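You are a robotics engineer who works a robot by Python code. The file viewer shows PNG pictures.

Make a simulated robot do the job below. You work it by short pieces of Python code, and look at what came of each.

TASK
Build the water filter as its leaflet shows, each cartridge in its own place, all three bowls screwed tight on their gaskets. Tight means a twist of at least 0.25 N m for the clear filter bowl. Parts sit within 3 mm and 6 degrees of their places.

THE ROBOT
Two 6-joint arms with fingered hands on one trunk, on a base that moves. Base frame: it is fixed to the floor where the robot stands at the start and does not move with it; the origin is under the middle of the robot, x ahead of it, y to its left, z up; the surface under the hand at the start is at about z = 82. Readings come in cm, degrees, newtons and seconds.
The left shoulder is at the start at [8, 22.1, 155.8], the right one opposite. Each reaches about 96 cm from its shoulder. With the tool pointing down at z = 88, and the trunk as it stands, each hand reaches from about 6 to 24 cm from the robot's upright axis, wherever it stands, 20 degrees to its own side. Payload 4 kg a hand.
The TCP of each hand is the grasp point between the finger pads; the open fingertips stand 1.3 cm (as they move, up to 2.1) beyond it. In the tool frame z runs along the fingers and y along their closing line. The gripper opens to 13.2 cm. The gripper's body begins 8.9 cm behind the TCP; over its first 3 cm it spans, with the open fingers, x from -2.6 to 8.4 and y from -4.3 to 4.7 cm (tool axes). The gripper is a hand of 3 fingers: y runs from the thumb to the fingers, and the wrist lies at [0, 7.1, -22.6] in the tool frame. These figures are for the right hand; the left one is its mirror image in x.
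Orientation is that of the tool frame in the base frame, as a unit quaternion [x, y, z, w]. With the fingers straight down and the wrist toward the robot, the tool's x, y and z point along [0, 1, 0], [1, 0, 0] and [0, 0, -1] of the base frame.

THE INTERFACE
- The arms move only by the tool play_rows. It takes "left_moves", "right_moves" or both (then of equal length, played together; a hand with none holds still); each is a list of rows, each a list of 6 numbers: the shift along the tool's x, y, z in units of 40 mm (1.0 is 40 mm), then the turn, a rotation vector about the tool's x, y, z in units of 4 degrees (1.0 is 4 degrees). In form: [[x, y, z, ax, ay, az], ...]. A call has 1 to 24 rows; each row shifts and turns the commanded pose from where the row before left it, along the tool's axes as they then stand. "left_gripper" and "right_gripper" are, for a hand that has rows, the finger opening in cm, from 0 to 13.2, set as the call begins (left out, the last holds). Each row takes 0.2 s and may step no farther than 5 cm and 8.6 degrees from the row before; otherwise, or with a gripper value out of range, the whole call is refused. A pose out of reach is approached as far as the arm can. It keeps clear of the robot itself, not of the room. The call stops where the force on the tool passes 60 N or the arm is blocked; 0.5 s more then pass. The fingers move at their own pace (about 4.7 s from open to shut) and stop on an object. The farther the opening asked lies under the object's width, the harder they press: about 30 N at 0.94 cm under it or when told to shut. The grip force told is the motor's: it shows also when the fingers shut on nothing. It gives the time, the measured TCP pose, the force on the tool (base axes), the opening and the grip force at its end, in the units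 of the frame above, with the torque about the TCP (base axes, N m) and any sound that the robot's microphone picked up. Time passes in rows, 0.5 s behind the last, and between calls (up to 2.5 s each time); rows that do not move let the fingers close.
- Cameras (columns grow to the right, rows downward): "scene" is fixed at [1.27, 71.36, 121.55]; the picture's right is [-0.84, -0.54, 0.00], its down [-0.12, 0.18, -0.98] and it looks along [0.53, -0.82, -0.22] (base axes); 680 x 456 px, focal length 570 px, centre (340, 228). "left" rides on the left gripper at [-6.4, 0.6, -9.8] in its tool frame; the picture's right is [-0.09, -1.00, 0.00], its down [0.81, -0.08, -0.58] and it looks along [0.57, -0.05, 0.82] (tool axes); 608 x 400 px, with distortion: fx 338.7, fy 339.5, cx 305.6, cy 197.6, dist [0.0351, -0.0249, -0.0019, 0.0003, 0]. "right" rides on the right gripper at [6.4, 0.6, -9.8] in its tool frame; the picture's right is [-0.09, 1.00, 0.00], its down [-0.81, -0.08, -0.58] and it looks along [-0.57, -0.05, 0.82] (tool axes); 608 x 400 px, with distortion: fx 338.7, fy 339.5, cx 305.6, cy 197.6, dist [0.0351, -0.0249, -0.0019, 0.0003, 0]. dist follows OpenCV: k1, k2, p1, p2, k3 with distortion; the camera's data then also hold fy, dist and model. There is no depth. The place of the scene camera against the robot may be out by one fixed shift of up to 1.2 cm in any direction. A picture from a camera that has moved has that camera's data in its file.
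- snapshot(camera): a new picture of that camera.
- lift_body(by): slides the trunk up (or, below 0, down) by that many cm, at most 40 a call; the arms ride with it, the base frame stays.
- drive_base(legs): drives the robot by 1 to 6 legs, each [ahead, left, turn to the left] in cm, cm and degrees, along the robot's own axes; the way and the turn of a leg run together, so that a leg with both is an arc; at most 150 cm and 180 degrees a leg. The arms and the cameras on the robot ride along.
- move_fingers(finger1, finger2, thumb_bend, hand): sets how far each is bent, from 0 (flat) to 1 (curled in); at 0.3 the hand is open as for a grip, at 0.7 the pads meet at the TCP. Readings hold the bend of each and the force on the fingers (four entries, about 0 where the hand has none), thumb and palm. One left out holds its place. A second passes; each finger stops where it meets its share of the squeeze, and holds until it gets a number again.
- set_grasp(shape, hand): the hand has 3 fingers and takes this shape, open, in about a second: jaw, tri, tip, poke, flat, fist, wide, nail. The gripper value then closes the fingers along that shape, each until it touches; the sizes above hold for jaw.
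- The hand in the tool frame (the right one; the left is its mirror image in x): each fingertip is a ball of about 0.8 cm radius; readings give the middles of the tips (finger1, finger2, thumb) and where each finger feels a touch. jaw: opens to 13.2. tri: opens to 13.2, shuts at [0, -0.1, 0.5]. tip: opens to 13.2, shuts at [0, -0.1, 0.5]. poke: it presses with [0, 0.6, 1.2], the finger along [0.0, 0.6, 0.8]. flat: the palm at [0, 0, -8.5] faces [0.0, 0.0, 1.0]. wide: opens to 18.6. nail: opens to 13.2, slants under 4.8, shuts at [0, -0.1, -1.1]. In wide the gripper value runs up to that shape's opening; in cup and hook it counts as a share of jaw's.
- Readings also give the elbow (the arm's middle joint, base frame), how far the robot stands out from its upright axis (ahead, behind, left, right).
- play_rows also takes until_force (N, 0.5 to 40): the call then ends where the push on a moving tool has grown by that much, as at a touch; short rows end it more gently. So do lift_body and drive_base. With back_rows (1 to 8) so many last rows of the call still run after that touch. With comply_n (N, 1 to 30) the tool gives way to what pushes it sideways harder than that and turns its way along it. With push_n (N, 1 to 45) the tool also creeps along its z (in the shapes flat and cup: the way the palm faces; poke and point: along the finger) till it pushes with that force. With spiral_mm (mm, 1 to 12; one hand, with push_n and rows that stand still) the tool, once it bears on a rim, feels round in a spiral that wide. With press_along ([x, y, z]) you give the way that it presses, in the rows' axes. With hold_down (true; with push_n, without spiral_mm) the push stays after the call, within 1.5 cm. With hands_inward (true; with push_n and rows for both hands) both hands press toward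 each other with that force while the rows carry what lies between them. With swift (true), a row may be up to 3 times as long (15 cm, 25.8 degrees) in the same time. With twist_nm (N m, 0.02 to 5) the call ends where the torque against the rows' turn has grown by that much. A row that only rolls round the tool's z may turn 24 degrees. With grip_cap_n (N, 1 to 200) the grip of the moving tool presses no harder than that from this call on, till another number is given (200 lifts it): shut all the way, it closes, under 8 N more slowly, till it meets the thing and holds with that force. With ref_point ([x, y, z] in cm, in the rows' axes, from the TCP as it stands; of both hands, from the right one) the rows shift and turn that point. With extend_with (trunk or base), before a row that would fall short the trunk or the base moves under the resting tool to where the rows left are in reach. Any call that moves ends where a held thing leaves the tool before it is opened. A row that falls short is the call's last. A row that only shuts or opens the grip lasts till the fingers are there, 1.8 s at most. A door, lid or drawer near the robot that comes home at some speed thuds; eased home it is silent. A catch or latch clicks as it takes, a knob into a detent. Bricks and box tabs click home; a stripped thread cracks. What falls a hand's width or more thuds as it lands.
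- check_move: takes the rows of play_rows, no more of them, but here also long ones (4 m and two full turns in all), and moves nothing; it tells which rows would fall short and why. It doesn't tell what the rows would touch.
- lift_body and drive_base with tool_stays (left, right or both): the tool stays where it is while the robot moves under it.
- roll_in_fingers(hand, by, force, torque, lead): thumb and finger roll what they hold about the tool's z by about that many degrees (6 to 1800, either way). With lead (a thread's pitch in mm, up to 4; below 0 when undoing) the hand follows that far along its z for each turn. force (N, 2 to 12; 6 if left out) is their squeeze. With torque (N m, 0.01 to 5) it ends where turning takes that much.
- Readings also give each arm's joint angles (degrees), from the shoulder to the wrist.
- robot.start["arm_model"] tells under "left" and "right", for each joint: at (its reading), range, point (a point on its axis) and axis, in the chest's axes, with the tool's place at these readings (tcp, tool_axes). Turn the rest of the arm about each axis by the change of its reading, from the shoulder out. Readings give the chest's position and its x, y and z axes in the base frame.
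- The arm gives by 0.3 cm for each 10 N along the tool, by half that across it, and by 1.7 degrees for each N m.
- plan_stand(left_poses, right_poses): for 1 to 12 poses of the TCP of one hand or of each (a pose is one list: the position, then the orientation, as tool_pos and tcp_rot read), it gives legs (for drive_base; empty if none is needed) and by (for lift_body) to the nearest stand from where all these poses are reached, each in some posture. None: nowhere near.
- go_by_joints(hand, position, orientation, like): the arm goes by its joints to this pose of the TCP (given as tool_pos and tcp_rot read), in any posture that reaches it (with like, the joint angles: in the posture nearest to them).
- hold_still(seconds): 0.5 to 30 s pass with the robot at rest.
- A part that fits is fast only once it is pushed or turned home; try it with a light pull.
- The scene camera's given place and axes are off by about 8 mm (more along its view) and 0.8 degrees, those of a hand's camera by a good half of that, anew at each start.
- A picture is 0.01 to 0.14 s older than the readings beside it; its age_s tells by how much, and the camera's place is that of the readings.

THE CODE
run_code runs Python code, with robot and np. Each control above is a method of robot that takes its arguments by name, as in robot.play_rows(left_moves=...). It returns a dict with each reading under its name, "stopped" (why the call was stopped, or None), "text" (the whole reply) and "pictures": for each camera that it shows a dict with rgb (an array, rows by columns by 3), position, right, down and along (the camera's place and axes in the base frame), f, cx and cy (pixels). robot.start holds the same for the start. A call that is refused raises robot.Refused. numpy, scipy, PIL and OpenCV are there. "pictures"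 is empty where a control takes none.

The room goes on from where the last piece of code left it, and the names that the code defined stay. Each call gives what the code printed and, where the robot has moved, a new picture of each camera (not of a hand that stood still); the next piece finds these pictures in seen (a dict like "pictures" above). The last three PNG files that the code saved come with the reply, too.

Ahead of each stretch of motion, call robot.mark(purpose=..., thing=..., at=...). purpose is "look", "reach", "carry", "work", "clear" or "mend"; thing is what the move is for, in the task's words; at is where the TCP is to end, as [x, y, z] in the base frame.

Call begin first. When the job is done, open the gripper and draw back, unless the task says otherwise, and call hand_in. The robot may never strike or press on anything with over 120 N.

Request:
begin()

```text
The code runs in /workdir/runs/start0.
t: 0.0
left_tool_pos: [56.88, 39.9, 94.36]
left_tcp_rot: [0.707, 0.708, -0.001, 0.0]
left_ft_force: [-0.7, 0.1, 0.0]
left_torque: [-0.01, 0.0, 0.01]
left_opening: 13.17
left_grip_force: 0.0
left_shape: jaw
left_bend: [0.3, 0.3, 0.3]
left_finger forces: [0.1, 0.0, 0.1, 0.0, 0.0, 0.1]
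left_fingertips: [[-1.21, 7.4, 0.41], [1.23, 7.38, 0.53], [-0.03, -7.51, 0.43]]
left_joint angles: [17.7, 37.8, 0.0, 38.9, -12.4, -114.8, -19.0]
left_elbow: [33.01, 30.1, 128.64]
right_tool_pos: [21.39, -62.3, 94.26]
right_tcp_rot: [0.707, 0.707, -0.001, -0.001]
right_ft_force: [0.2, -0.1, -0.5]
right_torque: [-0.01, 0.02, -0.04]
right_opening: 13.17
right_grip_force: 0.0
right_shape: jaw
right_bend: [0.3, 0.3, 0.3]
right_finger forces: [0.1, 0.1, 0.0, 0.0, 0.0, 0.0]
right_fingertips: [[1.16, 7.48, 0.47], [-1.16, 7.36, 0.56], [0.0, -7.5, 0.38]]
right_joint angles: [63.2, 10.8, 0.0, 80.7, -37.1, -108.0, -69.9]
right_elbow: [13.13, -31.62, 119.82]
trunk travel left (down, up): [-81.1, 2.9]
robot x, y, heading: [0.25, 0.04, 0.0]
stands out: [70.2, 29.0, 44.8, 67.4]
chest position: [0.37, -0.06, 155.78]
chest axes: [[1.0, 0.0, -0.0023], [0.0, 1.0, 0.0004], [0.0023, -0.0004, 1.0]]
at 0 s; pictures: scene, right, left
```

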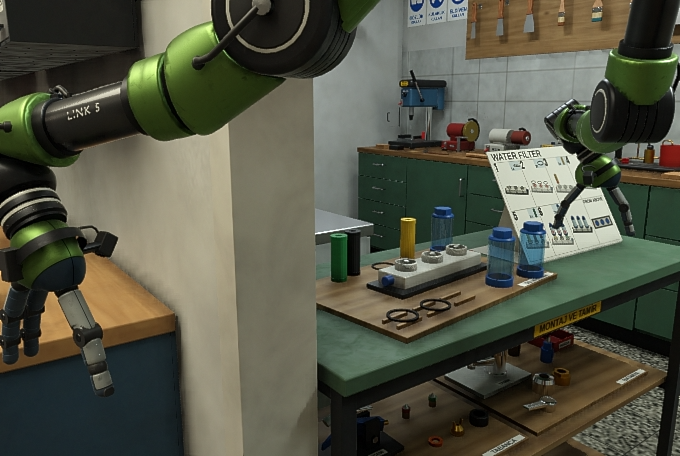

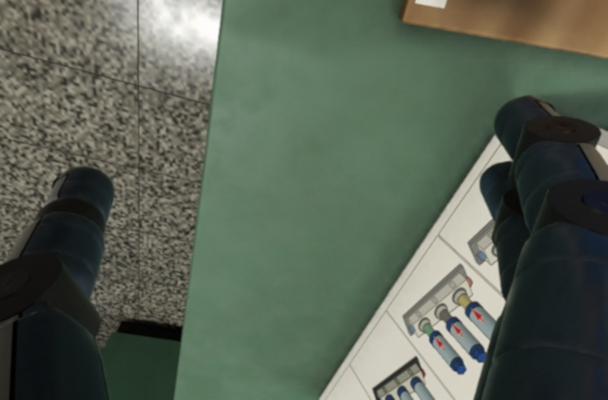

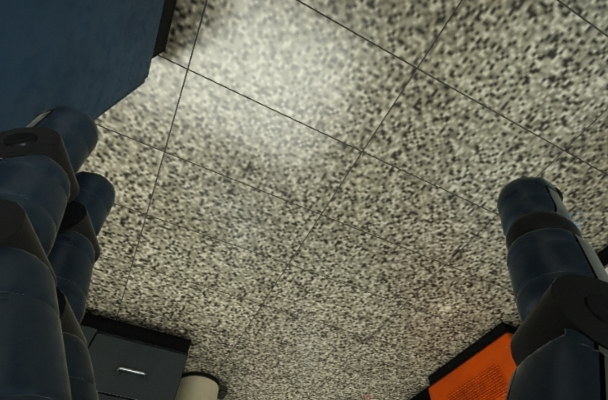

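```python
from PIL import Image
import cv2, os
s=robot.start
print(s.keys())
for k,v in s['pictures'].items():
    print(k,{a:b for a,b in v.items() if a!='rgb'})
print(s['arm_model'])
def crop(rgb,box,sc,name):
    im=Image.fromarray(np.asarray(rgb).astype('uint8')).crop(box)
    im=im.resize((int(im.width*sc),int(im.height*sc)),Image.LANCZOS); im.save(name)
sc=s['pictures']['scene']['rgb']
crop(sc,(470,135,640,275),6,'a.png')
crop(sc,(310,190,570,350),4.5,'b.png')
```

```text
dict_keys(['stopped', 'text', 't', 'left_tool_pos', 'left_tcp_rot', 'left_ft_force', 'left_torque', 'left_opening', 'left_grip_force', 'left_shape', 'left_bend', 'left_finger forces', 'left_fingertips', 'left_joint angles', 'left_elbow', 'right_tool_pos', 'right_tcp_rot', 'right_ft_force', 'right_torque', 'right_opening', 'right_grip_force', 'right_shape', 'right_bend', 'right_finger forces', 'right_fingertips', 'right_joint angles', 'right_elbow', 'trunk travel left (down, up)', 'robot x, y, heading', 'stands out', 'chest position', 'chest axes', 'pictures', 'arm_model'])
scene {'position': array([  1.27,  71.36, 121.55]), 'right': array([-0.8421, -0.5393,  0.    ]), 'down': array([-0.1178,  0.184 , -0.9759]), 'along': array([ 0.5262, -0.8218, -0.2184]), 'f': 569.6, 'cx': 340.0, 'cy': 228.0, 'age_s': 0.037}
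right {'position': array([ 22.15, -56.02, 103.95]), 'right': array([ 9.958e-01, -9.170e-02, -5.000e-04]), 'down': array([-0.0748, -0.8153,  0.5742]), 'along': array([-0.0531, -0.5718, -0.8187]), 'f': 338.7, 'cx': 305.6, 'cy': 197.6, 'fy': 339.5, 'dist': array([ 0.0351, -0.0249, -0.0019,  0.0003,  0.    ]), 'model': 'radial', 'age_s': 0.038}
left {'position': array([ 57.45,  33.5 , 104.16]), 'right': array([-0.9958, -0.0921,  0.002 ]), 'down': array([-0.0742,  0.814 ,  0.5761]), 'along': array([-0.0547,  0.5735, -0.8174]), 'f': 338.7, 'cx': 305.6, 'cy': 197.6, 'fy': 339.5, 'dist': array([ 0.0351, -0.0249, -0.0019,  0.0003,  0.    ]), 'model': 'radial', 'age_s': 0.023}
{'left': {'at': [17.72, 37.84, 0.0, 38.94, -12.43, -114.83, -19.05], 'range': [[-107.0, 107.0], [-66.0, 124.0], [0.0, 0.0], [2.0, 147.0], [-164.0, 164.0], [-115.0, 115.0], [-172.0, 172.0]], 'point': [[7.62, 22.15, 10.38], [7.64, 22.15, 0.02], [14.23, 24.25, -8.85], [32.47, 30.05, -27.21], [41.81, 33.03, -33.39], [63.38, 39.92, -38.66], [58.9, 39.92, -44.04]], 'axis': [[-0.0023, 0.0004, 1.0], [0.3044, -0.9525, 0.0011], [0.0, 0.0, 0.0], [0.3044, -0.9525, 0.0011], [-0.9278, -0.2962, 0.2267], [0.2508, -0.9453, -0.2086], [0.6401, 0.0003, 0.7683]], 'slides': [False, False, False, False, False, False, False], 'tcp': [56.39, 39.91, -61.24], 'tool_axes': [[-0.0001, 1.0, -0.0003], [1.0, 0.0001, 0.0035], [0.0035, -0.0003, -1.0]]}, 'right': {'at': [63.24, 10.84, 0.0, 80.75, -37.08, -108.02, -69.87], 'range': [[-107.0, 107.0], [-66.0, 124.0], [0.0, 0.0], [2.0, 147.0], [-164.0, 164.0], [-115.0, 115.0], [-172.0, 172.0]], 'point': [[7.62, -22.01, 10.4], [7.64, -22.02, 0.04], [8.62, -23.91, -11.01], [12.58, -31.66, -36.06], [17.56, -41.52, -39.54], [28.02, -62.28, -38.86], [23.54, -62.28, -44.24]], 'axis': [[0.0023, -0.0004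, -1.0], [-0.8929, -0.4503, -0.0019], [0.0, 0.0, 0.0], [-0.8929, -0.4503, -0.0019], [0.45, -0.8925, 0.0291], [-0.7213, -0.3441, 0.6012], [-0.6399, -0.0011, -0.7684]], 'slides': [False, False, False, False, False, False, False], 'tcp': [21.04, -62.3, -61.45], 'tool_axes': [[-0.0007, 1.0, -0.0009], [1.0, 0.0007, 0.0037], [0.0037, -0.0009, -1.0]]}}
at 0 s; pictures: a.png, b.png
```

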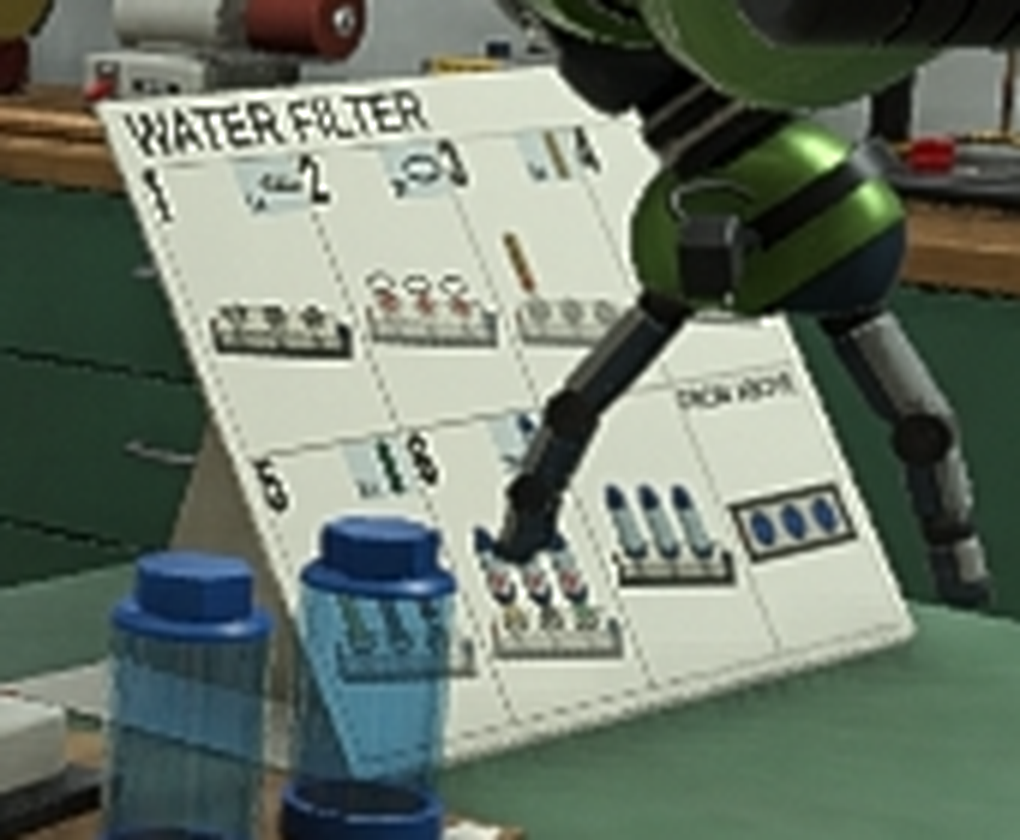

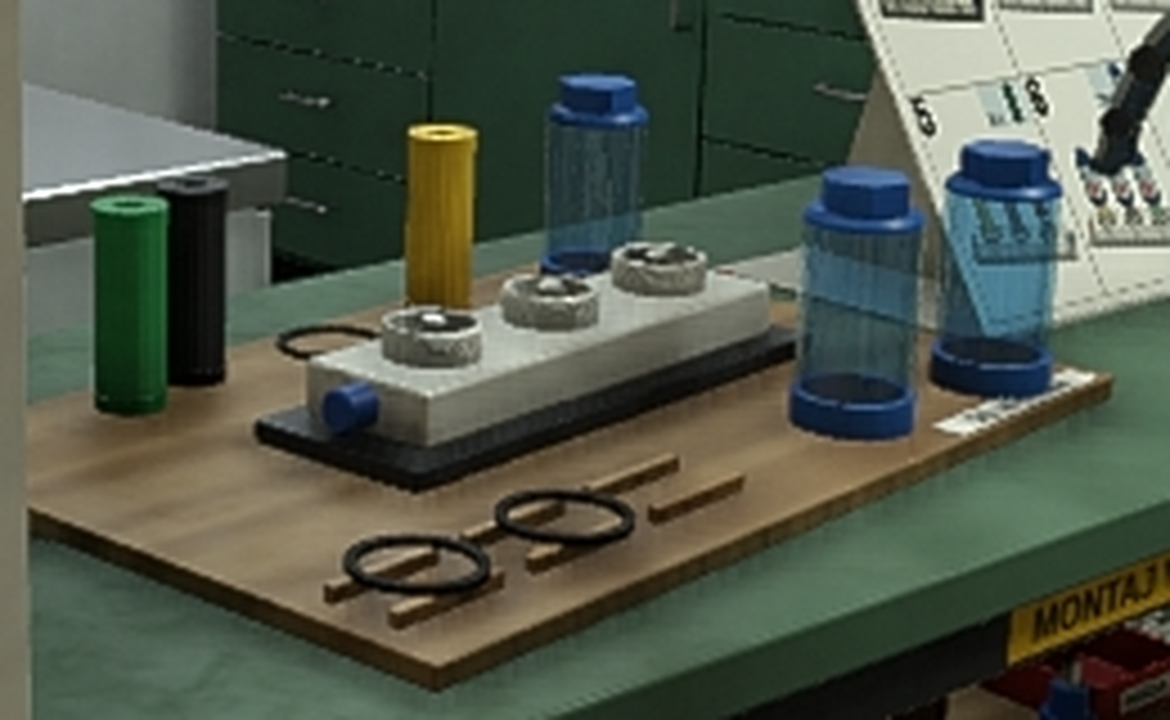

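```python
from scipy.spatial.transform import Rotation as R
def ray(p,u,v):
    if 'dist' in p:
        K=np.array([[p['f'],0,p['cx']],[0,p['fy'],p['cy']],[0,0,1]])
        x,y=cv2.undistortPoints(np.array([[[u,v]]],float),K,np.array(p['dist']))[0,0]
    else:
        x=(u-p['cx'])/p['f']; y=(v-p['cy'])/p['f']
    d=np.array(p['along'])+x*np.array(p['right'])+y*np.array(p['down'])
    return np.array(p['position'],float),d/np.linalg.norm(d)
def onz(p,u,v,z):
    o,d=ray(p,u,v); return o+d*(z-o[2])/d[2]
def proj(p,X):
    X=np.atleast_2d(np.array(X,float))-np.array(p['position'])
    c=np.stack([X@p['right'],X@p['down'],X@p['along']],1)
    x=c[:,0]/c[:,2];y=c[:,1]/c[:,2]
    if 'dist' in p:
        k1,k2,p1,p2,k3=p['dist'];r2=x*x+y*y;g=1+k1*r2+k2*r2*r2+k3*r2**3
        x,y=x*g+2*p1*x*y+p2*(r2+2*x*x),y*g+p1*(r2+2*y*y)+2*p2*x*y
        return np.stack([p['f']*x+p['cx'],p['fy']*y+p['cy']],1)
    return np.stack([p['f']*x+p['cx'],p['f']*y+p['cy']],1)
def tri(obs):
    A=np.zeros((3,3));b=np.zeros(3);rs=[ray(*o) for o in obs]
    for o,d in rs:
        M=np.eye(3)-np.outer(d,d);A+=M;b+=M@o
    X=np.linalg.solve(A,b)
    return X,[round(float(np.linalg.norm(np.cross(X-o,d))),2) for o,d in rs]
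np.set_printoptions(precision=2,suppress=True)
S0=s['pictures']['scene'];R0=s['pictures']['right']
def b2s(x,y): return 310+x/4.5-0.5,190+y/4.5-0.5
for n,(x,y),z in [('board near',(438,668),83),('board right',(1112,378),83),('green',(130,405),83),('black',(192,378),83),('ring3',(330,342),83.3),('ring1',(417,562),84),('ring2',(565,515),84),('bowlA',(852,420),83),('bowlB',(992,380),83),('plate near',(415,490),83),('plate left',(257,440),83),('leaf L',(1000,345),82)]:
    print(n,onz(S0,*b2s(x,y),z))
for n,(u,v),z in [('table corner',(346,380),82),('table edge',(679,258),82),('leaf R',(622,240),82),('leaf L',(539,263),82),('bench corner',(176,314),90),('pillar',(238,455),0)]:
    print(n,onz(S0,u,v,z))
for n,(u,v),z in [('board corner',(403,22),83),('table edge',(224,0),82),('table edge',(175,399),82),('leaf',(497,135),82),('leaf',(320,399),82)]:
    print(n,onz(R0,u,v,z))
print(tri([(S0,*b2s(1112,378)),(R0,403,22)]))
crop(R0['rgb'],(300,100,608,400),3.5,'a.png')
crop(S0['rgb'],(0,0,680,456),2,'b.png')
```

```text
board near [39.62 -9.15 83.  ]
board right [ 26.84 -60.31  83.  ]
green [ 66.38 -29.67  83.  ]
black [ 66.15 -35.13  83.  ]
ring3 [ 62.86 -43.7   83.3 ]
ring1 [ 43.95 -16.03  84.  ]
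ring2 [ 41.13 -24.24  84.  ]
bowlA [ 35.83 -46.44  83.  ]
bowlB [ 31.88 -56.67  83.  ]
plate near [ 49.08 -26.15  83.  ]
plate left [ 58.45 -28.38  83.  ]
leaf L [ 34.   -66.75  82.  ]
table corner [41.4   7.07 82.  ]
table edge [  4.03 -94.74  82.  ]
leaf R [  18.95 -108.2    82.  ]
leaf L [ 33.2  -70.56  82.  ]
bench corner [66.04 16.26 90.  ]
pillar [127.37 -59.11   0.  ]
board corner [ 27.2  -59.44  83.  ]
table edge [ 17.42 -57.58  82.  ]
table edge [   0.31 -102.49   82.  ]
leaf [ 34.45 -67.31  82.  ]
leaf [  19.62 -104.32   82.  ]
(array([ 26.89, -59.41,  83.3 ]), [0.23, 0.23])
at 0 s; pictures: a.png, b.png
```

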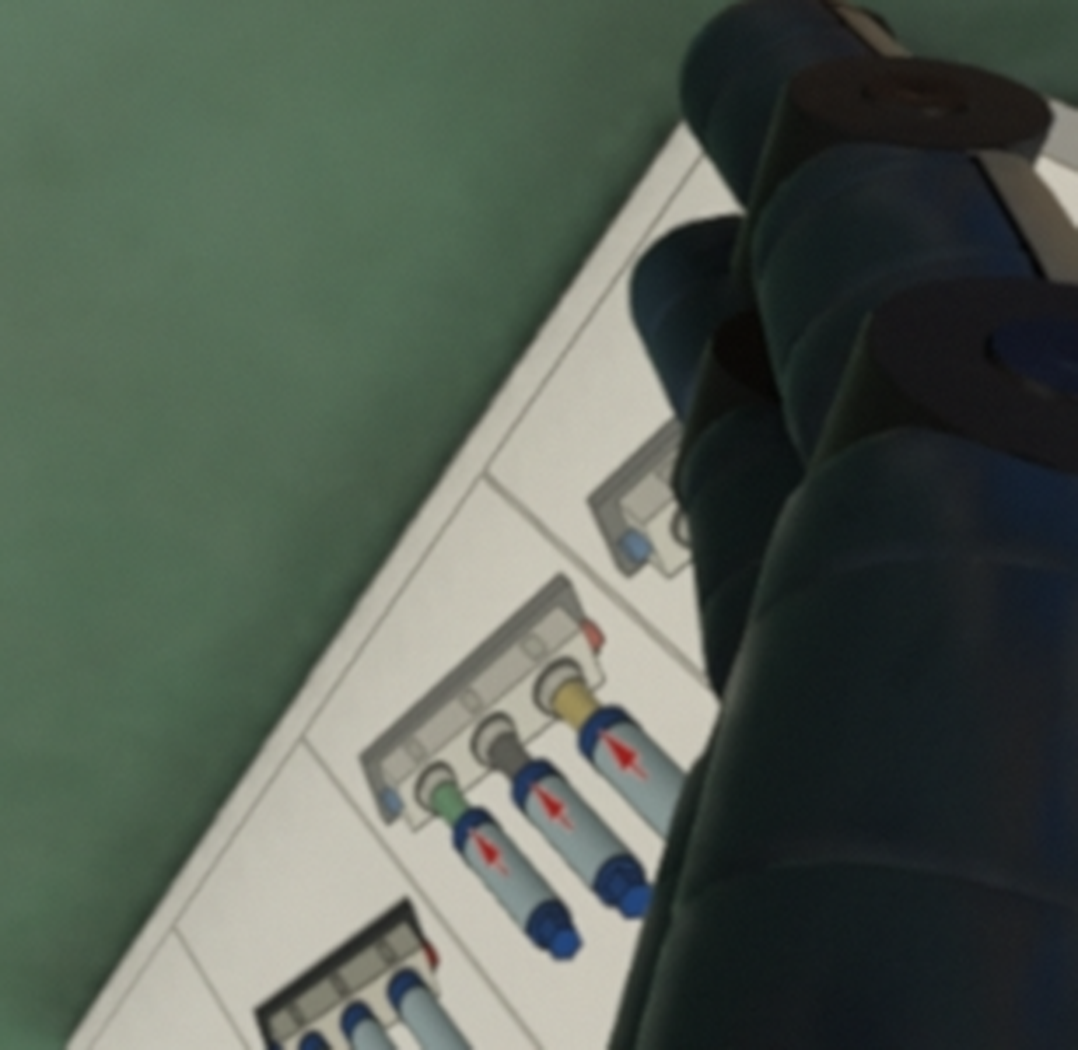

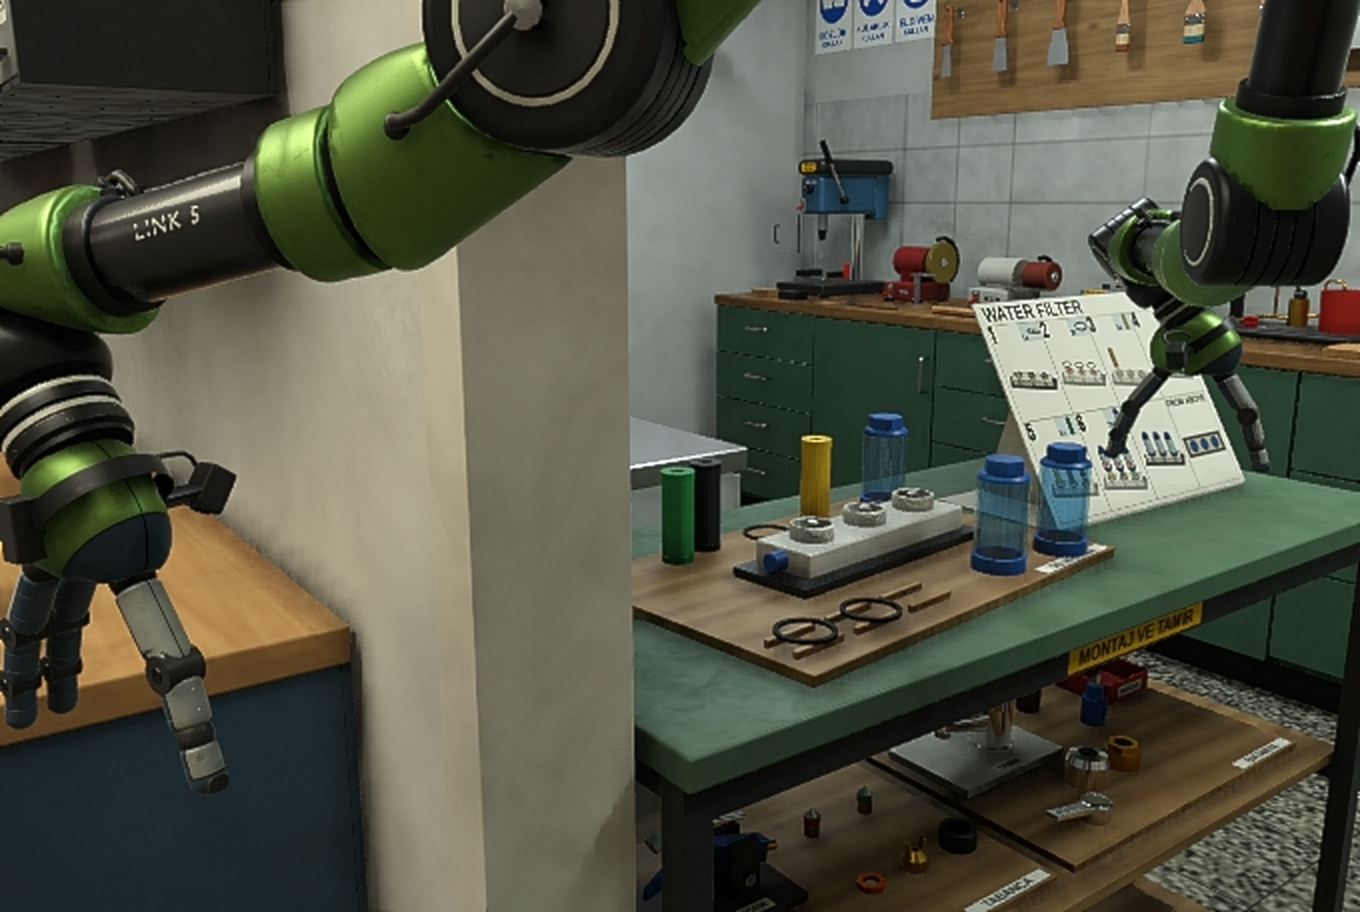

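```python
from scipy.optimize import least_squares
AM=s['arm_model']['right']
JI=[0,1,3,4,5,6]
def fk(q7,chest=np.array(s['chest position']),CA=np.array(s['chest axes']),M=AM):
    Rm=np.eye(3);t=np.zeros(3);pts=[]
    for i in range(7):
        a=np.array(M['axis'][i]);p=np.array(M['point'][i])
        pts.append(Rm@p+t)
        if np.linalg.norm(a)<.5: continue
        Ri=cv2.Rodrigues(a/np.linalg.norm(a)*np.radians(q7[i]-M['at'][i]))[0]
        t=t+Rm@(p-Ri@p);Rm=Rm@Ri
    P=Rm@np.array(M['tcp'])+t; T=Rm@np.array(M['tool_axes']).T
    C=CA.T
    return chest+C@P,C@T,[chest+C@p for p in pts]
def Rdown(yaw,tx=0,ty=0):
    # yaw: heading of tool y in base frame
    return R.from_euler('z',yaw,degrees=True).as_matrix()@np.array([[0,1,0],[1,0,0],[0,0,-1.]])@R.from_rotvec(np.radians([tx,ty,0])).as_matrix()
lo=np.array([AM['range'][i][0] for i in JI]);hi=np.array([AM['range'][i][1] for i in JI])
def q7(q): return [q[0],q[1],0,q[2],q[3],q[4],q[5]]
def ik(P,Rt,q0,chest,bound=True):
    def f(q):
        p,r,_=fk(q7(q),chest)
        return np.r_[p-P,30*cv2.Rodrigues(Rt.T@r)[0].ravel()]
    o=least_squares(f,np.clip(q0,lo+.1,hi-.1),bounds=(lo,hi)) if bound else least_squares(f,q0,method='lm')
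    return o.x,np.linalg.norm(o.fun)
qs=np.array(s['right_joint angles'])[JI]
print(fk(s['right_joint angles'])[:2])
ch=np.array(s['chest position'])
np.set_printoptions(precision=1,suppress=True,linewidth=200)
for dz in [0,-15,-25,-35,-45]:
    print('dz',dz)
    for P in [(44,-16,85),(50,-40,88),(50,-40,113),(66,-30,92),(33,-55,95),(55,-65,95)]:
        out=[]
        for yaw in range(-180,180,30):
            q,e=ik(np.array(P),Rdown(yaw),np.array([20,30,70,0,-90,0.]),ch+[0,0,dz])
            out.append(f"{yaw}:{q[4]:.0f}" if e<.2 else f"{yaw}:--")
        print(P,' '.join(out))
```

```text
(array([ 21.26, -62.27,  94.2 ]), array([[-0.,  1.,  0.],
       [ 1.,  0.,  0.],
       [ 0.,  0., -1.]]))
dz 0
(44, -16, 85) -180:-- -150:-44 -120:-62 -90:-82 -60:-98 -30:-110 0:-115 30:-114 60:-106 90:-93 120:-75 150:-55
(50, -40, 88) -180:-49 -150:-65 -120:-84 -90:-99 -60:-108 -30:-112 0:-111 30:-104 60:-91 90:-74 120:-56 150:-44
(50, -40, 113) -180:-88 -150:-99 -120:-115 -90:-- -60:-- -30:-- 0:-- 30:-- 60:-- 90:-106 120:-93 150:--
(66, -30, 92) -180:-43 -150:-54 -120:-69 -90:-- -60:-- -30:-- 0:-- 30:-- 60:-- 90:-75 120:-61 150:-47
(33, -55, 95) -180:-76 -150:-95 -120:-112 -90:-- -60:-- -30:-- 0:-- 30:-104 60:-85 90:-67 120:-56 150:--
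(55, -65, 95) -180:-54 -150:-- -120:-- -90:-- -60:-- -30:-- 0:-- 30:-- 60:-- 90:-56 120:-44 150:--
dz -15
(44, -16, 85) -180:-- -150:-67 -120:-83 -90:-101 -60:-- -30:-- 0:-- 30:-- 60:-- 90:-113 120:-95 150:-76
(50, -40, 88) -180:-72 -150:-86 -120:-103 -90:-- -60:-- -30:-- 0:-- 30:-- 60:-111 90:-94 120:-78 150:-69
(50, -40, 113) -180:-112 -150:-- -120:-- -90:-- -60:-- -30:-- 0:-- 30:-- 60:-- 90:-- 120:-114 150:--
(66, -30, 92) -180:-68 -150:-76 -120:-91 -90:-106 -60:-- -30:-- 0:-- 30:-- 60:-113 90:-98 120:-83 150:-71
(33, -55, 95) -180:-97 -150:-113 -120:-- -90:-- -60:-- -30:-- 0:-- 30:-- 60:-105 90:-90 120:-81 150:--
(55, -65, 95) -180:-77 -150:-91 -120:-104 -90:-- -60:-- -30:-- 0:-- 30:-106 60:-93 90:-79 120:-69 150:--
dz -25
(44, -16, 85) -180:-- -150:-84 -120:-97 -90:-114 -60:-- -30:-- 0:-- 30:-- 60:-- 90:-- 120:-108 150:-92
(50, -40, 88) -180:-88 -150:-99 -120:-115 -90:-- -60:-- -30:-- 0:-- 30:-- 60:-- 90:-106 120:-93 150:--
(50, -40, 113) -180:-- -150:-- -120:-- -90:-- -60:-- -30:-- 0:-- 30:-- 60:-- 90:-- 120:-- 150:--
(66, -30, 92) -180:-- -150:-89 -120:-102 -90:-- -60:-- -30:-- 0:-- 30:-- 60:-- 90:-109 120:-95 150:-85
(33, -55, 95) -180:-111 -150:-- -120:-- -90:-- -60:-- -30:-- 0:-- 30:-- 60:-- 90:-105 120:-- 150:--
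(55, -65, 95) -180:-89 -150:-102 -120:-- -90:-- -60:-- -30:-- 0:-- 30:-- 60:-104 90:-91 120:-83 150:--
dz -35
(44, -16, 85) -180:-- -150:-103 -120:-112 -90:-- -60:-- -30:-- 0:-- 30:-- 60:-- 90:-- 120:-- 150:-108
(50, -40, 88) -180:-104 -150:-112 -120:-- -90:-- -60:-- -30:-- 0:-- 30:-- 60:-- 90:-- 120:-107 150:--
(50, -40, 113) -180:-- -150:-- -120:-- -90:-- -60:-- -30:-- 0:-- 30:-- 60:-- 90:-- 120:-- 150:--
(66, -30, 92) -180:-- -150:-101 -120:-111 -90:-- -60:-- -30:-- 0:-- 30:-- 60:-- 90:-- 120:-106 150:-98
(33, -55, 95) -180:-- -150:-- -120:-- -90:-- -60:-- -30:-- 0:-- 30:-- 60:-- 90:-- 120:-- 150:--
(55, -65, 95) -180:-100 -150:-110 -120:-- -90:-- -60:-- -30:-- 0:-- 30:-- 60:-112 90:-101 120:-94 150:--
dz -45
(44, -16, 85) -180:-- -150:-- -120:-- -90:-- -60:-- -30:-- 0:-- 30:-- 60:-- 90:-- 120:-- 150:--
(50, -40, 88) -180:-- -150:-- -120:-- -90:-- -60:-- -30:-- 0:-- 30:-- 60:-- 90:-- 120:-- 150:--
(50, -40, 113) -180:-- -150:-- -120:-- -90:-- -60:-- -30:-- 0:-- 30:-- 60:-- 90:-- 120:-- 150:--
(66, -30, 92) -180:-- -150:-111 -120:-- -90:-- -60:-- -30:-- 0:-- 30:-- 60:-- 90:-- 120:-114 150:-109
(33, -55, 95) -180:-- -150:-- -120:-- -90:-- -60:-- -30:-- 0:-- 30:-- 60:-- 90:-- 120:-- 150:--
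(55, -65, 95) -180:-108 -150:-- -120:-- -90:-- -60:-- -30:-- 0:-- 30:-- 60:-- 90:-109 120:-104 150:--
at 0 s; pictures: none, as the robot has not moved
```

```python
for P in [(50,-40,88),(50,-40,113),(66,-30,95),(33,-55,113),(21,-62,105)]:
    print(P)
    q=qs.copy()
    for yaw in range(0,361,15):
        q,e=ik(np.array(P),Rdown(yaw),q,ch,False)
        qq=(q+180)%360-180
        ok=np.all(qq>lo)&np.all(qq<hi)
        if yaw%30==0 or 90<yaw<210: print('  ',yaw,qq,round(e,2),ok)
```

```text
(50, -40, 88)
   0 [  20.1   27.5   45.4  -13.6 -110.5  -20.5] 0.0 True
   30 [  16.7   22.8   52.9  -28.8 -103.8  -46.5] 0.0 True
   60 [ 14.5  16.4  62.5 -38.3 -91.2 -71.1] 0.0 True
   90 [ 14.5   9.8  71.5 -40.3 -74.  -95.5] 0.0 True
   105 [  15.4    7.    75.1  -37.8  -64.7 -109.1] 0.0 True
   120 [  17.1    4.6   78.   -32.1  -55.6 -125. ] 0.0 True
   135 [  19.3    2.9   80.   -22.1  -48.  -144.6] 0.0 True
   150 [  21.9    2.1   81.    -7.6  -43.6 -168.2] 0.0 True
   165 [ 24.6   2.1  81.    8.9 -43.8 166.2] 0.0 True
   180 [ 27.2   3.1  79.9  23.  -48.6 142.8] 0.0 True
   195 [ 29.3   4.8  77.8  32.7 -56.3 123.6] 0.0 True
   210 [ 30.9   7.2  74.9  38.1 -65.4 107.9] 0.0 True
   240 [ 32.   13.3  66.8  40.3 -83.7  82.1] 0.0 True
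   270 [ 30.8  19.9  57.3  34.  -98.7  58. ] 0.0 True
   300 [  27.8   25.6   48.4   21.1 -108.2   32.6] 0.0 True
   330 [  24.    28.6   43.4    4.1 -111.9    6.1] 0.0 True
   360 [  20.1   27.5   45.4  -13.6 -110.5  -20.5] 0.0 True
(50, -40, 113)
   0 [  20.1   26.1   90.3  -27.8 -151.8  -40.5] 0.0 False
   30 [  16.7   23.2   94.9  -45.  -138.6  -75.9] 0.0 False
   60 [  14.5   18.7  101.8  -47.2 -122.4 -100.2] 0.0 False
   90 [  14.5   13.7  109.1  -40.4 -106.2 -122. ] 0.0 True
   105 [  15.4   11.3  112.3  -34.1  -98.8 -133.4] 0.0 True
   120 [  17.1    9.4  115.   -26.   -92.5 -145.7] 0.0 True
   135 [  19.3    7.9  116.9  -16.2  -87.8 -159.1] 0.0 True
   150 [  21.9    7.2  117.8   -5.2  -85.3 -173.3] 0.0 False
   165 [ 24.6   7.2 117.8   6.2 -85.4 172.1] 0.0 False
   180 [ 27.2   8.  116.7  17.1 -88.1 158. ] 0.0 True
   195 [ 29.3   9.5 114.8  26.7 -93.  144.7] 0.0 True
   210 [ 30.9  11.5 112.1  34.7 -99.4 132.5] 0.0 True
   240 [  32.    16.4  105.2   45.1 -114.9  110.2] 0.0 True
   270 [  30.7   21.3   97.9   47.3 -131.3   87.8] 0.0 False
   300 [  27.8   25.    92.    38.2 -146.4   58.9] 0.0 False
   330 [  24.    26.7   89.2    9.3 -155.5   13. ] 0.0 False
   360 [  20.1   26.1   90.3  -27.8 -151.8  -40.5] 0.0 False
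(66, -30, 95)
   0 [   7.    53.7   12.1   -4.6 -102.1   -6.4] 3.0 True
   30 [  4.   53.2  12.1 -21.2 -97.1 -30.5] 2.14 True
   60 [  1.7  52.3  12.1 -34.5 -86.5 -52.6] 0.29 True
   90 [  0.8  65.7 -19.  -49.4 -57.8 -59.2] 0.0 False
   105 [  1.1  68.6 -27.  -58.7 -46.3 -62. ] 0.0 False
   120 [  1.9  70.7 -33.1 -70.1 -35.5 -63.1] 0.0 False
   135 [  3.2  72.1 -37.7 -84.9 -25.5 -61.2] 0.0 False
   150 [   4.8   73.   -40.7 -106.7  -16.6  -52.8] 0.0 False
   165 [   6.8   73.5  -42.2 -148.   -10.   -25.3] 0.0 False
   180 [  8.9  73.5 -42.2 145.7 -10.1  27. ] 0.0 False
   195 [ 10.8  73.  -40.6 105.6 -16.9  53.4] 0.0 False
   210 [ 12.5  72.1 -37.5  84.2 -25.9  61.4] 0.0 False
   240 [ 14.5  68.5 -26.7  58.3 -46.7  61.9] 0.0 False
   270 [ 14.5  61.   -7.4  41.2 -71.   55.5] 0.0 False
   300 [ 12.8  52.8  12.1  28.2 -92.6  41.4] 1.35 True
   330 [  10.1   53.5   12.1   12.9 -100.5   18.2] 2.72 True
   360 [   7.    53.7   12.1   -4.6 -102.1   -6.4] 3.0 True
(33, -55, 113)
   0 [  45.8   17.2  104.   -47.4 -141.3  -78.5] 0.0 False
   30 [  43.4   12.9  110.2  -48.7 -124.9 -101.8] 0.0 False
   60 [  43.2    7.9  116.9  -41.3 -108.5 -122.6] 0.0 True
   90 [  46.     3.4  122.5  -26.6  -94.3 -145.6] 0.0 True
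   105 [  48.4    1.9  124.3  -16.7  -89.3 -158.8] 0.0 True
   120 [  51.3    1.1  125.2   -5.6  -86.7 -173. ] 0.0 False
   135 [ 54.4   1.1 125.2   6.  -86.7 172.4] 0.0 False
   150 [ 57.3   2.  124.2  17.1 -89.5 158.3] 0.0 True
   165 [ 59.7   3.5 122.4  27.  -94.5 145.1] 0.0 True
   180 [  61.4    5.6  119.9   35.1 -101.2  133.2] 0.0 True
   195 [  62.4    8.   116.8   41.5 -108.8  122.2] 0.0 True
   210 [  62.6   10.5  113.5   46.  -116.9  111.7] 0.0 False
   240 [  61.2   15.3  106.8   49.3 -133.5   90.4] 0.0 False
   270 [  58.    18.9  101.5   41.5 -149.1   62.8] 0.0 False
   300 [  53.8   20.6   99.    11.1 -159.    15.1] 0.0 False
   330 [  49.5   20.    99.9  -30.6 -155.   -43.4] 0.0 False
   360 [  45.8   17.2  104.   -47.4 -141.3  -78.5] 0.0 False
(21, -62, 105)
   0 [  63.3   11.4   97.9  -42.5 -121.8  -82.5] 0.0 False
   30 [  62.3    6.2  104.7  -41.5 -104.4 -105.4] 0.0 True
   60 [  64.     1.   110.8  -32.3  -87.2 -129.6] 0.0 True
   90 [  68.4   -2.4  114.6  -14.2  -74.7 -159.3] 0.0 True
   105 [  71.4   -3.   115.2   -2.5  -72.3 -176.5] 0.0 False
   120 [ 74.4  -2.7 114.9   9.6 -73.3 166.1] 0.0 True
   135 [ 77.1  -1.6 113.8  20.5 -77.5 149.7] 0.0 True
   150 [ 79.3   0.2 111.8  29.3 -84.1 135. ] 0.0 True
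   165 [ 80.8   2.5 109.2  35.9 -92.2 122. ] 0.0 True
   180 [  81.6    5.1  106.1   40.3 -100.8  110.1] 0.0 True
   195 [  81.6    7.8  102.7   42.7 -109.7   98.7] 0.0 True
   210 [  81.    10.4   99.3   43.  -118.4   87.3] 0.0 False
   240 [  78.4   14.9   93.2   36.4 -134.    61.4] 0.0 False
   270 [  74.5   17.6   89.4   17.3 -144.7   26.2] 0.0 False
   300 [  70.3   17.8   89.1  -11.8 -145.9  -17.7] 0.0 False
   330 [  66.3   15.6   92.2  -33.7 -136.7  -55.2] 0.0 False
   360 [  63.3   11.4   97.9  -42.5 -121.8  -82.5] 0.0 False
at 0 s; pictures: none, as the robot has not moved
```

```python
from scipy.spatial.transform import Slerp
from scipy.interpolate import PchipInterpolator
np.set_printoptions(precision=2,suppress=True,linewidth=200)
last=s
def pose(r=None):
    r=r or last
    return np.array(r['right_tool_pos'],float),R.from_quat(r['right_tcp_rot']).as_matrix()
def mkrows(wps,step=3.0,astep=6.0,start=None,nmin=2,ease=True):
    P0,R0_=start or pose()
    Ps=[P0]+[np.array(w[0],float) for w in wps];Rs=[R0_]+[w[1] for w in wps]
    L=[0]
    for i in range(1,len(Ps)):
        d=np.linalg.norm(Ps[i]-Ps[i-1]);a=np.degrees(R.from_matrix(Rs[i-1].T@Rs[i]).magnitude())
        L.append(L[-1]+max(d/step,a/astep,1e-3))
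    L=np.array(L);ip=PchipInterpolator(L,np.array(Ps));sl=Slerp(L,R.from_matrix(np.array(Rs)))
    n=min(24,max(nmin,int(np.ceil(L[-1]*(1.2 if ease else 1)))))
    u=np.linspace(0,1,n+1)
    if ease: u=0.5*u+0.5*(3*u*u-2*u**3)
    u=np.clip(u*L[-1],0,L[-1])
    PP=ip(u);RR=sl(u).as_matrix();rows=[]
    for i in range(n):
        rows.append(list(map(float,np.r_[RR[i].T@(PP[i+1]-PP[i])/4,np.degrees(R.from_matrix(RR[i].T@RR[i+1]).as_rotvec())/4])))
    return rows
def yawtilt(Rm):
    y=np.degrees(np.arctan2(Rm[1,1],Rm[0,1]));return y,np.degrees(R.from_matrix(Rdown(y).T@Rm).as_rotvec())[:2]
def rep(r):
    global last;last=r
    P,Rm=pose(r);y,t=yawtilt(Rm)
    print(f"t={r['t']} stop={r['stopped']} P={P} yaw={y:.1f} tilt={t} F={r['right_ft_force']} T={r['right_torque']} open={r['right_opening']} grip={r['right_grip_force']} ff={r['right_finger forces']} tips={r['right_fingertips']} q={r['right_joint angles']}")
    for k in r:
        if k not in s and k not in('pictures',): print('   ',k,r[k])
    return r
def go(wps,step=3.0,astep=6.0,grip=None,nmin=2,ease=True,tail=0,**kw):
    rows=mkrows(wps,step,astep,nmin=nmin,ease=ease)+[[0]*6]*tail
    if grip is not None: kw['right_gripper']=grip
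    return rep(robot.play_rows(right_moves=rows,**kw))
def chk(wps,**kw):
    print(robot.check_move(right_moves=mkrows(wps,**kw))['text'])
P_,R_=pose(s)
CAMp=R_.T@(R0['position']-P_);CAMR=R_.T@np.stack([R0['right'],R0['down'],R0['along']],1)
print(CAMp,CAMR.T)
def vcam(P,Rm):
    c={k:R0[k] for k in('f','fy','cx','cy','dist')};A=Rm@CAMR
    c.update(position=np.array(P)+Rm@CAMp,right=A[:,0],down=A[:,1],along=A[:,2]);return c
nrm=np.array([.936,-.351,0]);tng=np.array([.351,.936,0])
o,d=ray(S0,486,152);k=((np.array([34.4,-67.3,82])-o)@tng)/(d@tng);TL=o+k*d;print('leaf TL',TL)
leaf=[[34.4,-67.3,82],TL,TL-42*tng,np.array([34.4,-67.3,82])-42*tng]
for n,(x,y),z in [('n1',(432,322),89),('n2',(550,288),89),('n3',(658,255),89),('yellow top',(443,132),93.2),('green top',(130,205),93.2),('bowlC top',(597,82),95.4),('bowlA top',(865,177),95.4)]:
    print(n,onz(S0,*b2s(x,y),z))
for P,Rm in [((22,-60,110),Rdown(45,0,-15)),((22,-60,108),Rdown(40,0,-20))]:
    print(proj(vcam(P,Rm),leaf).round(), ik(np.array(P),Rm,qs,ch))
    chk([(P,Rm)])
```

```text
[ 6.28  0.73 -9.69] [[-0.09  1.   -0.  ]
 [-0.82 -0.08 -0.57]
 [-0.57 -0.05  0.82]]
leaf TL [ 49.   -72.78 108.64]
n1 [ 51.28 -31.97  89.  ]
n2 [ 49.12 -40.47  89.  ]
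n3 [ 47.1  -49.37  89.  ]
yellow top [ 61.08 -52.99  93.2 ]
green top [ 66.11 -29.25  93.2 ]
bowlC top [ 55.28 -60.36  95.4 ]
bowlA top [ 35.4  -44.58  95.4 ]
[[339.  85.]
 [431. 359.]
 [135. 407.]
 [104. 203.]] (array([  62.71,   -4.51,  124.29,  -33.53,  -91.94, -111.91]), np.float64(1.2438949644196747e-11))
every row is in reach
right fingertips at the last pose, as now bent (base frame): [[26.4, -54.1, 109.2], [28.1, -55.7, 109.9], [16.7, -65.4, 109.6]]
[[350.  67.]
 [458. 351.]
 [173. 392.]
 [125. 199.]] (array([  62.27,   -8.13,  123.24,  -34.97,  -87.13, -102.08]), np.float64(5.5845088122937094e-12))
every row is in reach
right fingertips at the last pose, as now bent (base frame): [[27.0, -54.5, 107.1], [28.4, -56.3, 108.0], [16.3, -65.0, 107.6]]
at 0 s; pictures: scene
```

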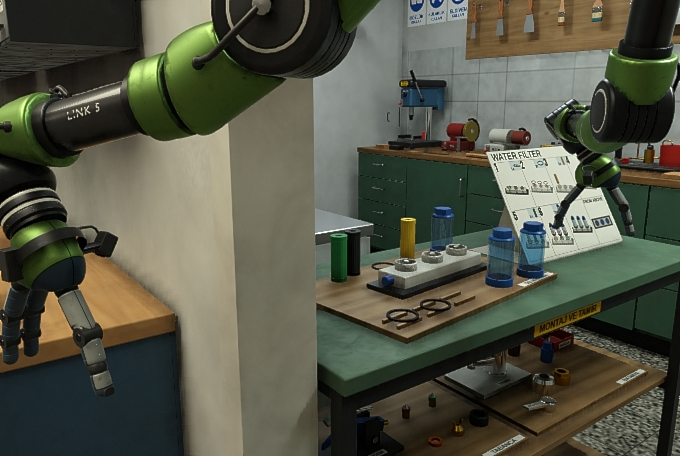

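```python
robot.mark(purpose="look",thing="leaflet",at=[23,-59,108])
r=go([((23,-59,108),Rdown(38,0,-23))])
V1=r['pictures']['right'];S1=r['pictures']['scene']
Image.fromarray(V1['rgb']).rotate(180).resize((1520,1000),Image.LANCZOS).save('a.png')
print(r['text'])
```

```text
t=3.0 stop=None P=[ 23.03 -58.96 108.13] yaw=37.9 tilt=[ -0.1  -23.07] F=[0.3, 0.1, -0.5] T=[0.0, 0.02, -0.04] open=13.17 grip=0.1 ff=[0.0, 0.0, 0.1, 0.0, 0.0, 0.1] tips=[[1.16, 7.48, 0.47], [-1.16, 7.36, 0.56], [0.0, -7.5, 0.38]] q=[60.1, -10.6, 0.0, 125.0, -36.3, -86.5, -96.5]
    right joints allow a turn about the tool's z of [40.0, -60.0]
Traceback (most recent call last):
  File "code6", line 4, in <module>
    V1=r['pictures']['right'];S1=r['pictures']['scene']
       ~~~~~~~~~~~~~^^^^^^^^^
KeyError: 'right'
at 3 s; pictures: scene, right
```

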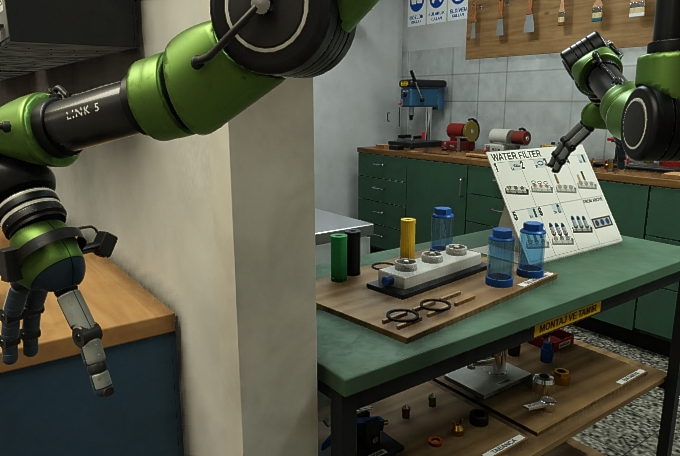

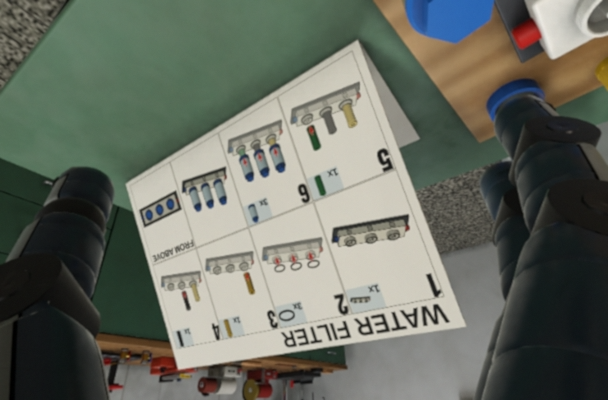

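```python
V1=seen['right'];S1=seen['scene']
def snap(cam='right',n=4):
    ps=[robot.snapshot(camera=cam)['pictures'][cam] for _ in range(n)]
    p=dict(ps[-1]);p['rgb']=np.mean([q['rgb'] for q in ps],0).round().astype('uint8');return p
V1=snap()
H=cv2.getPerspectiveTransform(np.float32([[466,326],[178,369],[127,183],[358,40]]),np.float32([[0,0],[1500,0],[1500,1060],[0,1060]]))
Image.fromarray(cv2.warpPerspective(V1['rgb'],H,(1500,1060),flags=cv2.INTER_CUBIC)).save('a.png')
print(last['text']); print(robot.snapshot(camera='right')['text'])
```

```text
t: 3.0
left_tool_pos: [56.87, 39.95, 94.37]
left_tcp_rot: [0.707, 0.708, -0.001, 0.0]
left_ft_force: [0.1, -0.1, -0.4]
left_torque: [0.0, -0.02, 0.0]
left_opening: 13.17
left_grip_force: 0.1
left_shape: jaw
left_bend: [0.3, 0.3, 0.3]
left_finger forces: [0.0, 0.0, 0.0, 0.0, 0.1, 0.0]
left_fingertips: [[-1.21, 7.4, 0.41], [1.23, 7.38, 0.53], [-0.03, -7.51, 0.43]]
left_joint angles: [17.7, 38.0, 0.0, 38.8, -12.5, -114.8, -19.0]
left_elbow: [32.7, 29.85, 128.74]
right_tool_pos: [23.03, -58.96, 108.13]
right_tcp_rot: [0.43, 0.88, -0.087, 0.18]
right_ft_force: [0.3, 0.1, -0.5]
right_torque: [0.0, 0.02, -0.04]
right_opening: 13.17
right_grip_force: 0.1
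right_shape: jaw
right_bend: [0.3, 0.3, 0.3]
right_finger forces: [0.0, 0.0, 0.1, 0.0, 0.0, 0.1]
right_fingertips: [[1.16, 7.48, 0.47], [-1.16, 7.36, 0.56], [0.0, -7.5, 0.38]]
right_joint angles: [60.1, -10.6, 0.0, 125.0, -36.3, -86.5, -96.5]
right_elbow: [6.34, -19.33, 118.41]
right joints allow a turn about the tool's z of: [40.0, -60.0]
trunk travel left (down, up): [-81.1, 2.9]
robot x, y, heading: [0.25, 0.04, 0.0]
stands out: [70.2, 29.0, 44.8, 65.3]
chest position: [0.26, 0.07, 155.77]
chest axes: [[1.0, 0.0, -0.0021], [0.0, 1.0, -0.0001], [0.0021, 0.0001, 1.0]]
taken
at 3 s; pictures: a.png
```

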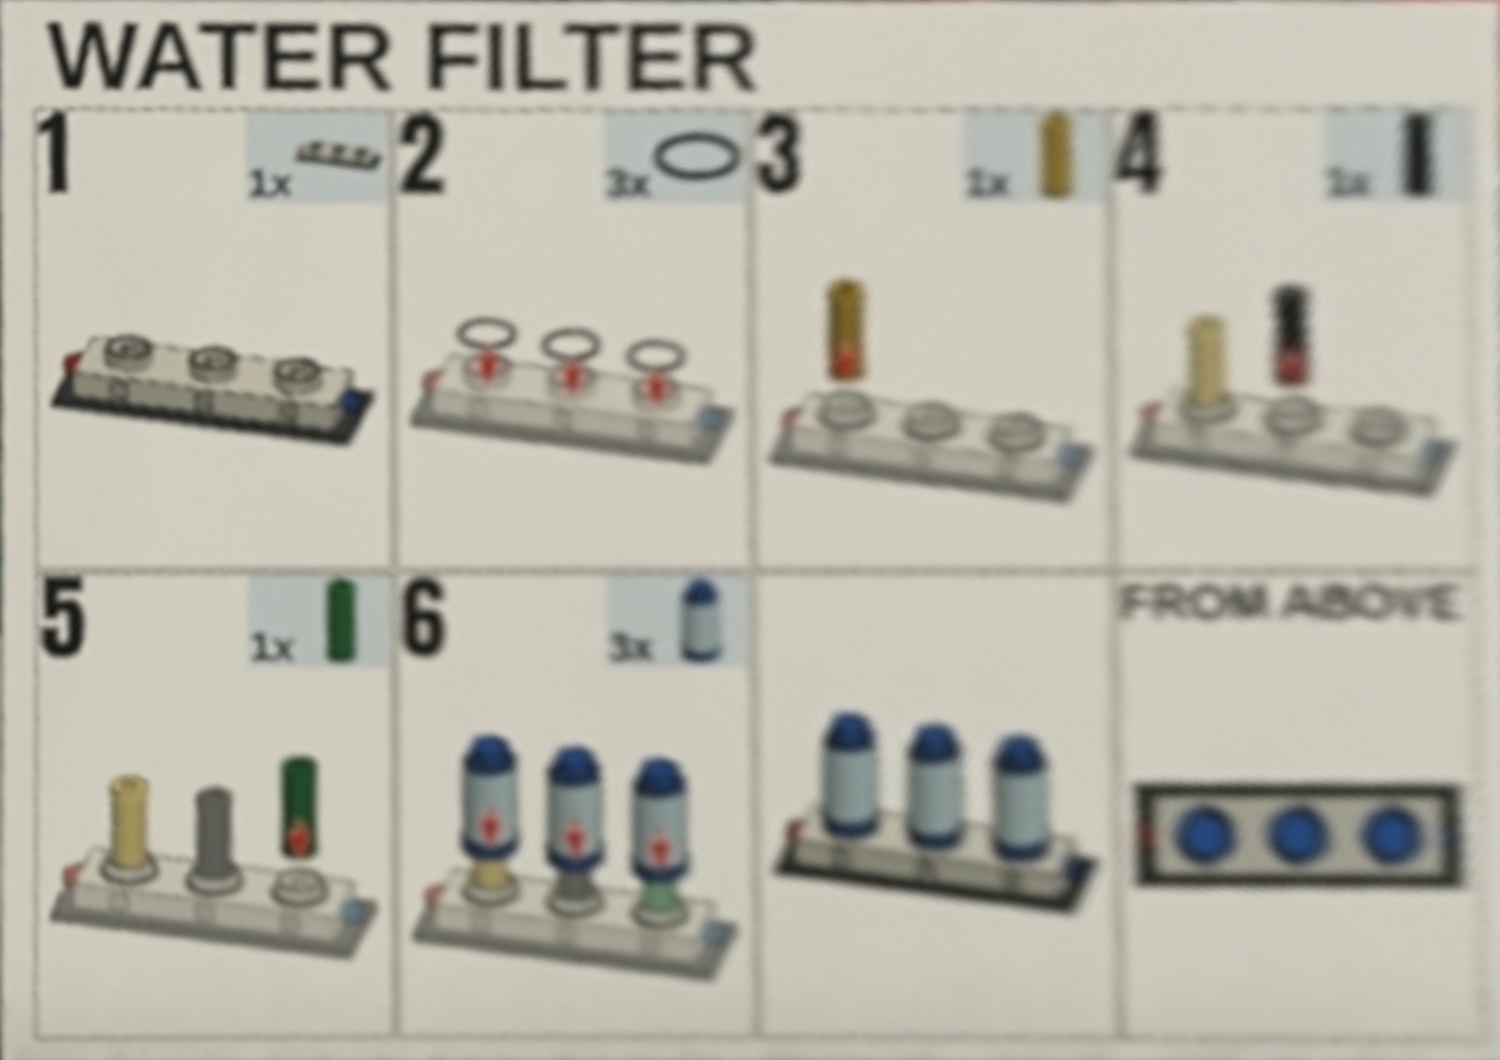

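```python
robot.mark(purpose="reach",thing="gasket",at=[39,-42,105])
r=go([((39,-42,105),Rdown(77))])
V2=snap()
def big(p,name='a.png',box=(0,0,608,400),sc=2.5): crop(p['rgb'],box,sc,name)
big(V2)
```

```text
t=5.4 stop=None P=[ 38.87 -42.16 104.84] yaw=77.0 tilt=[ 0.23 -0.03] F=[-0.4, 0.0, -0.2] T=[0.0, 0.05, 0.03] open=13.17 grip=0.1 ff=[0.0, 0.0, 0.1, 0.0, 0.1, 0.0] tips=[[1.16, 7.48, 0.47], [-1.16, 7.36, 0.56], [0.0, -7.5, 0.38]] q=[22.1, -3.4, 0.0, 115.4, -40.4, -100.9, -111.0]
    right joints allow a turn about the tool's z of [20.0, -60.0]
at 5 s; pictures: scene, right, a.png
```

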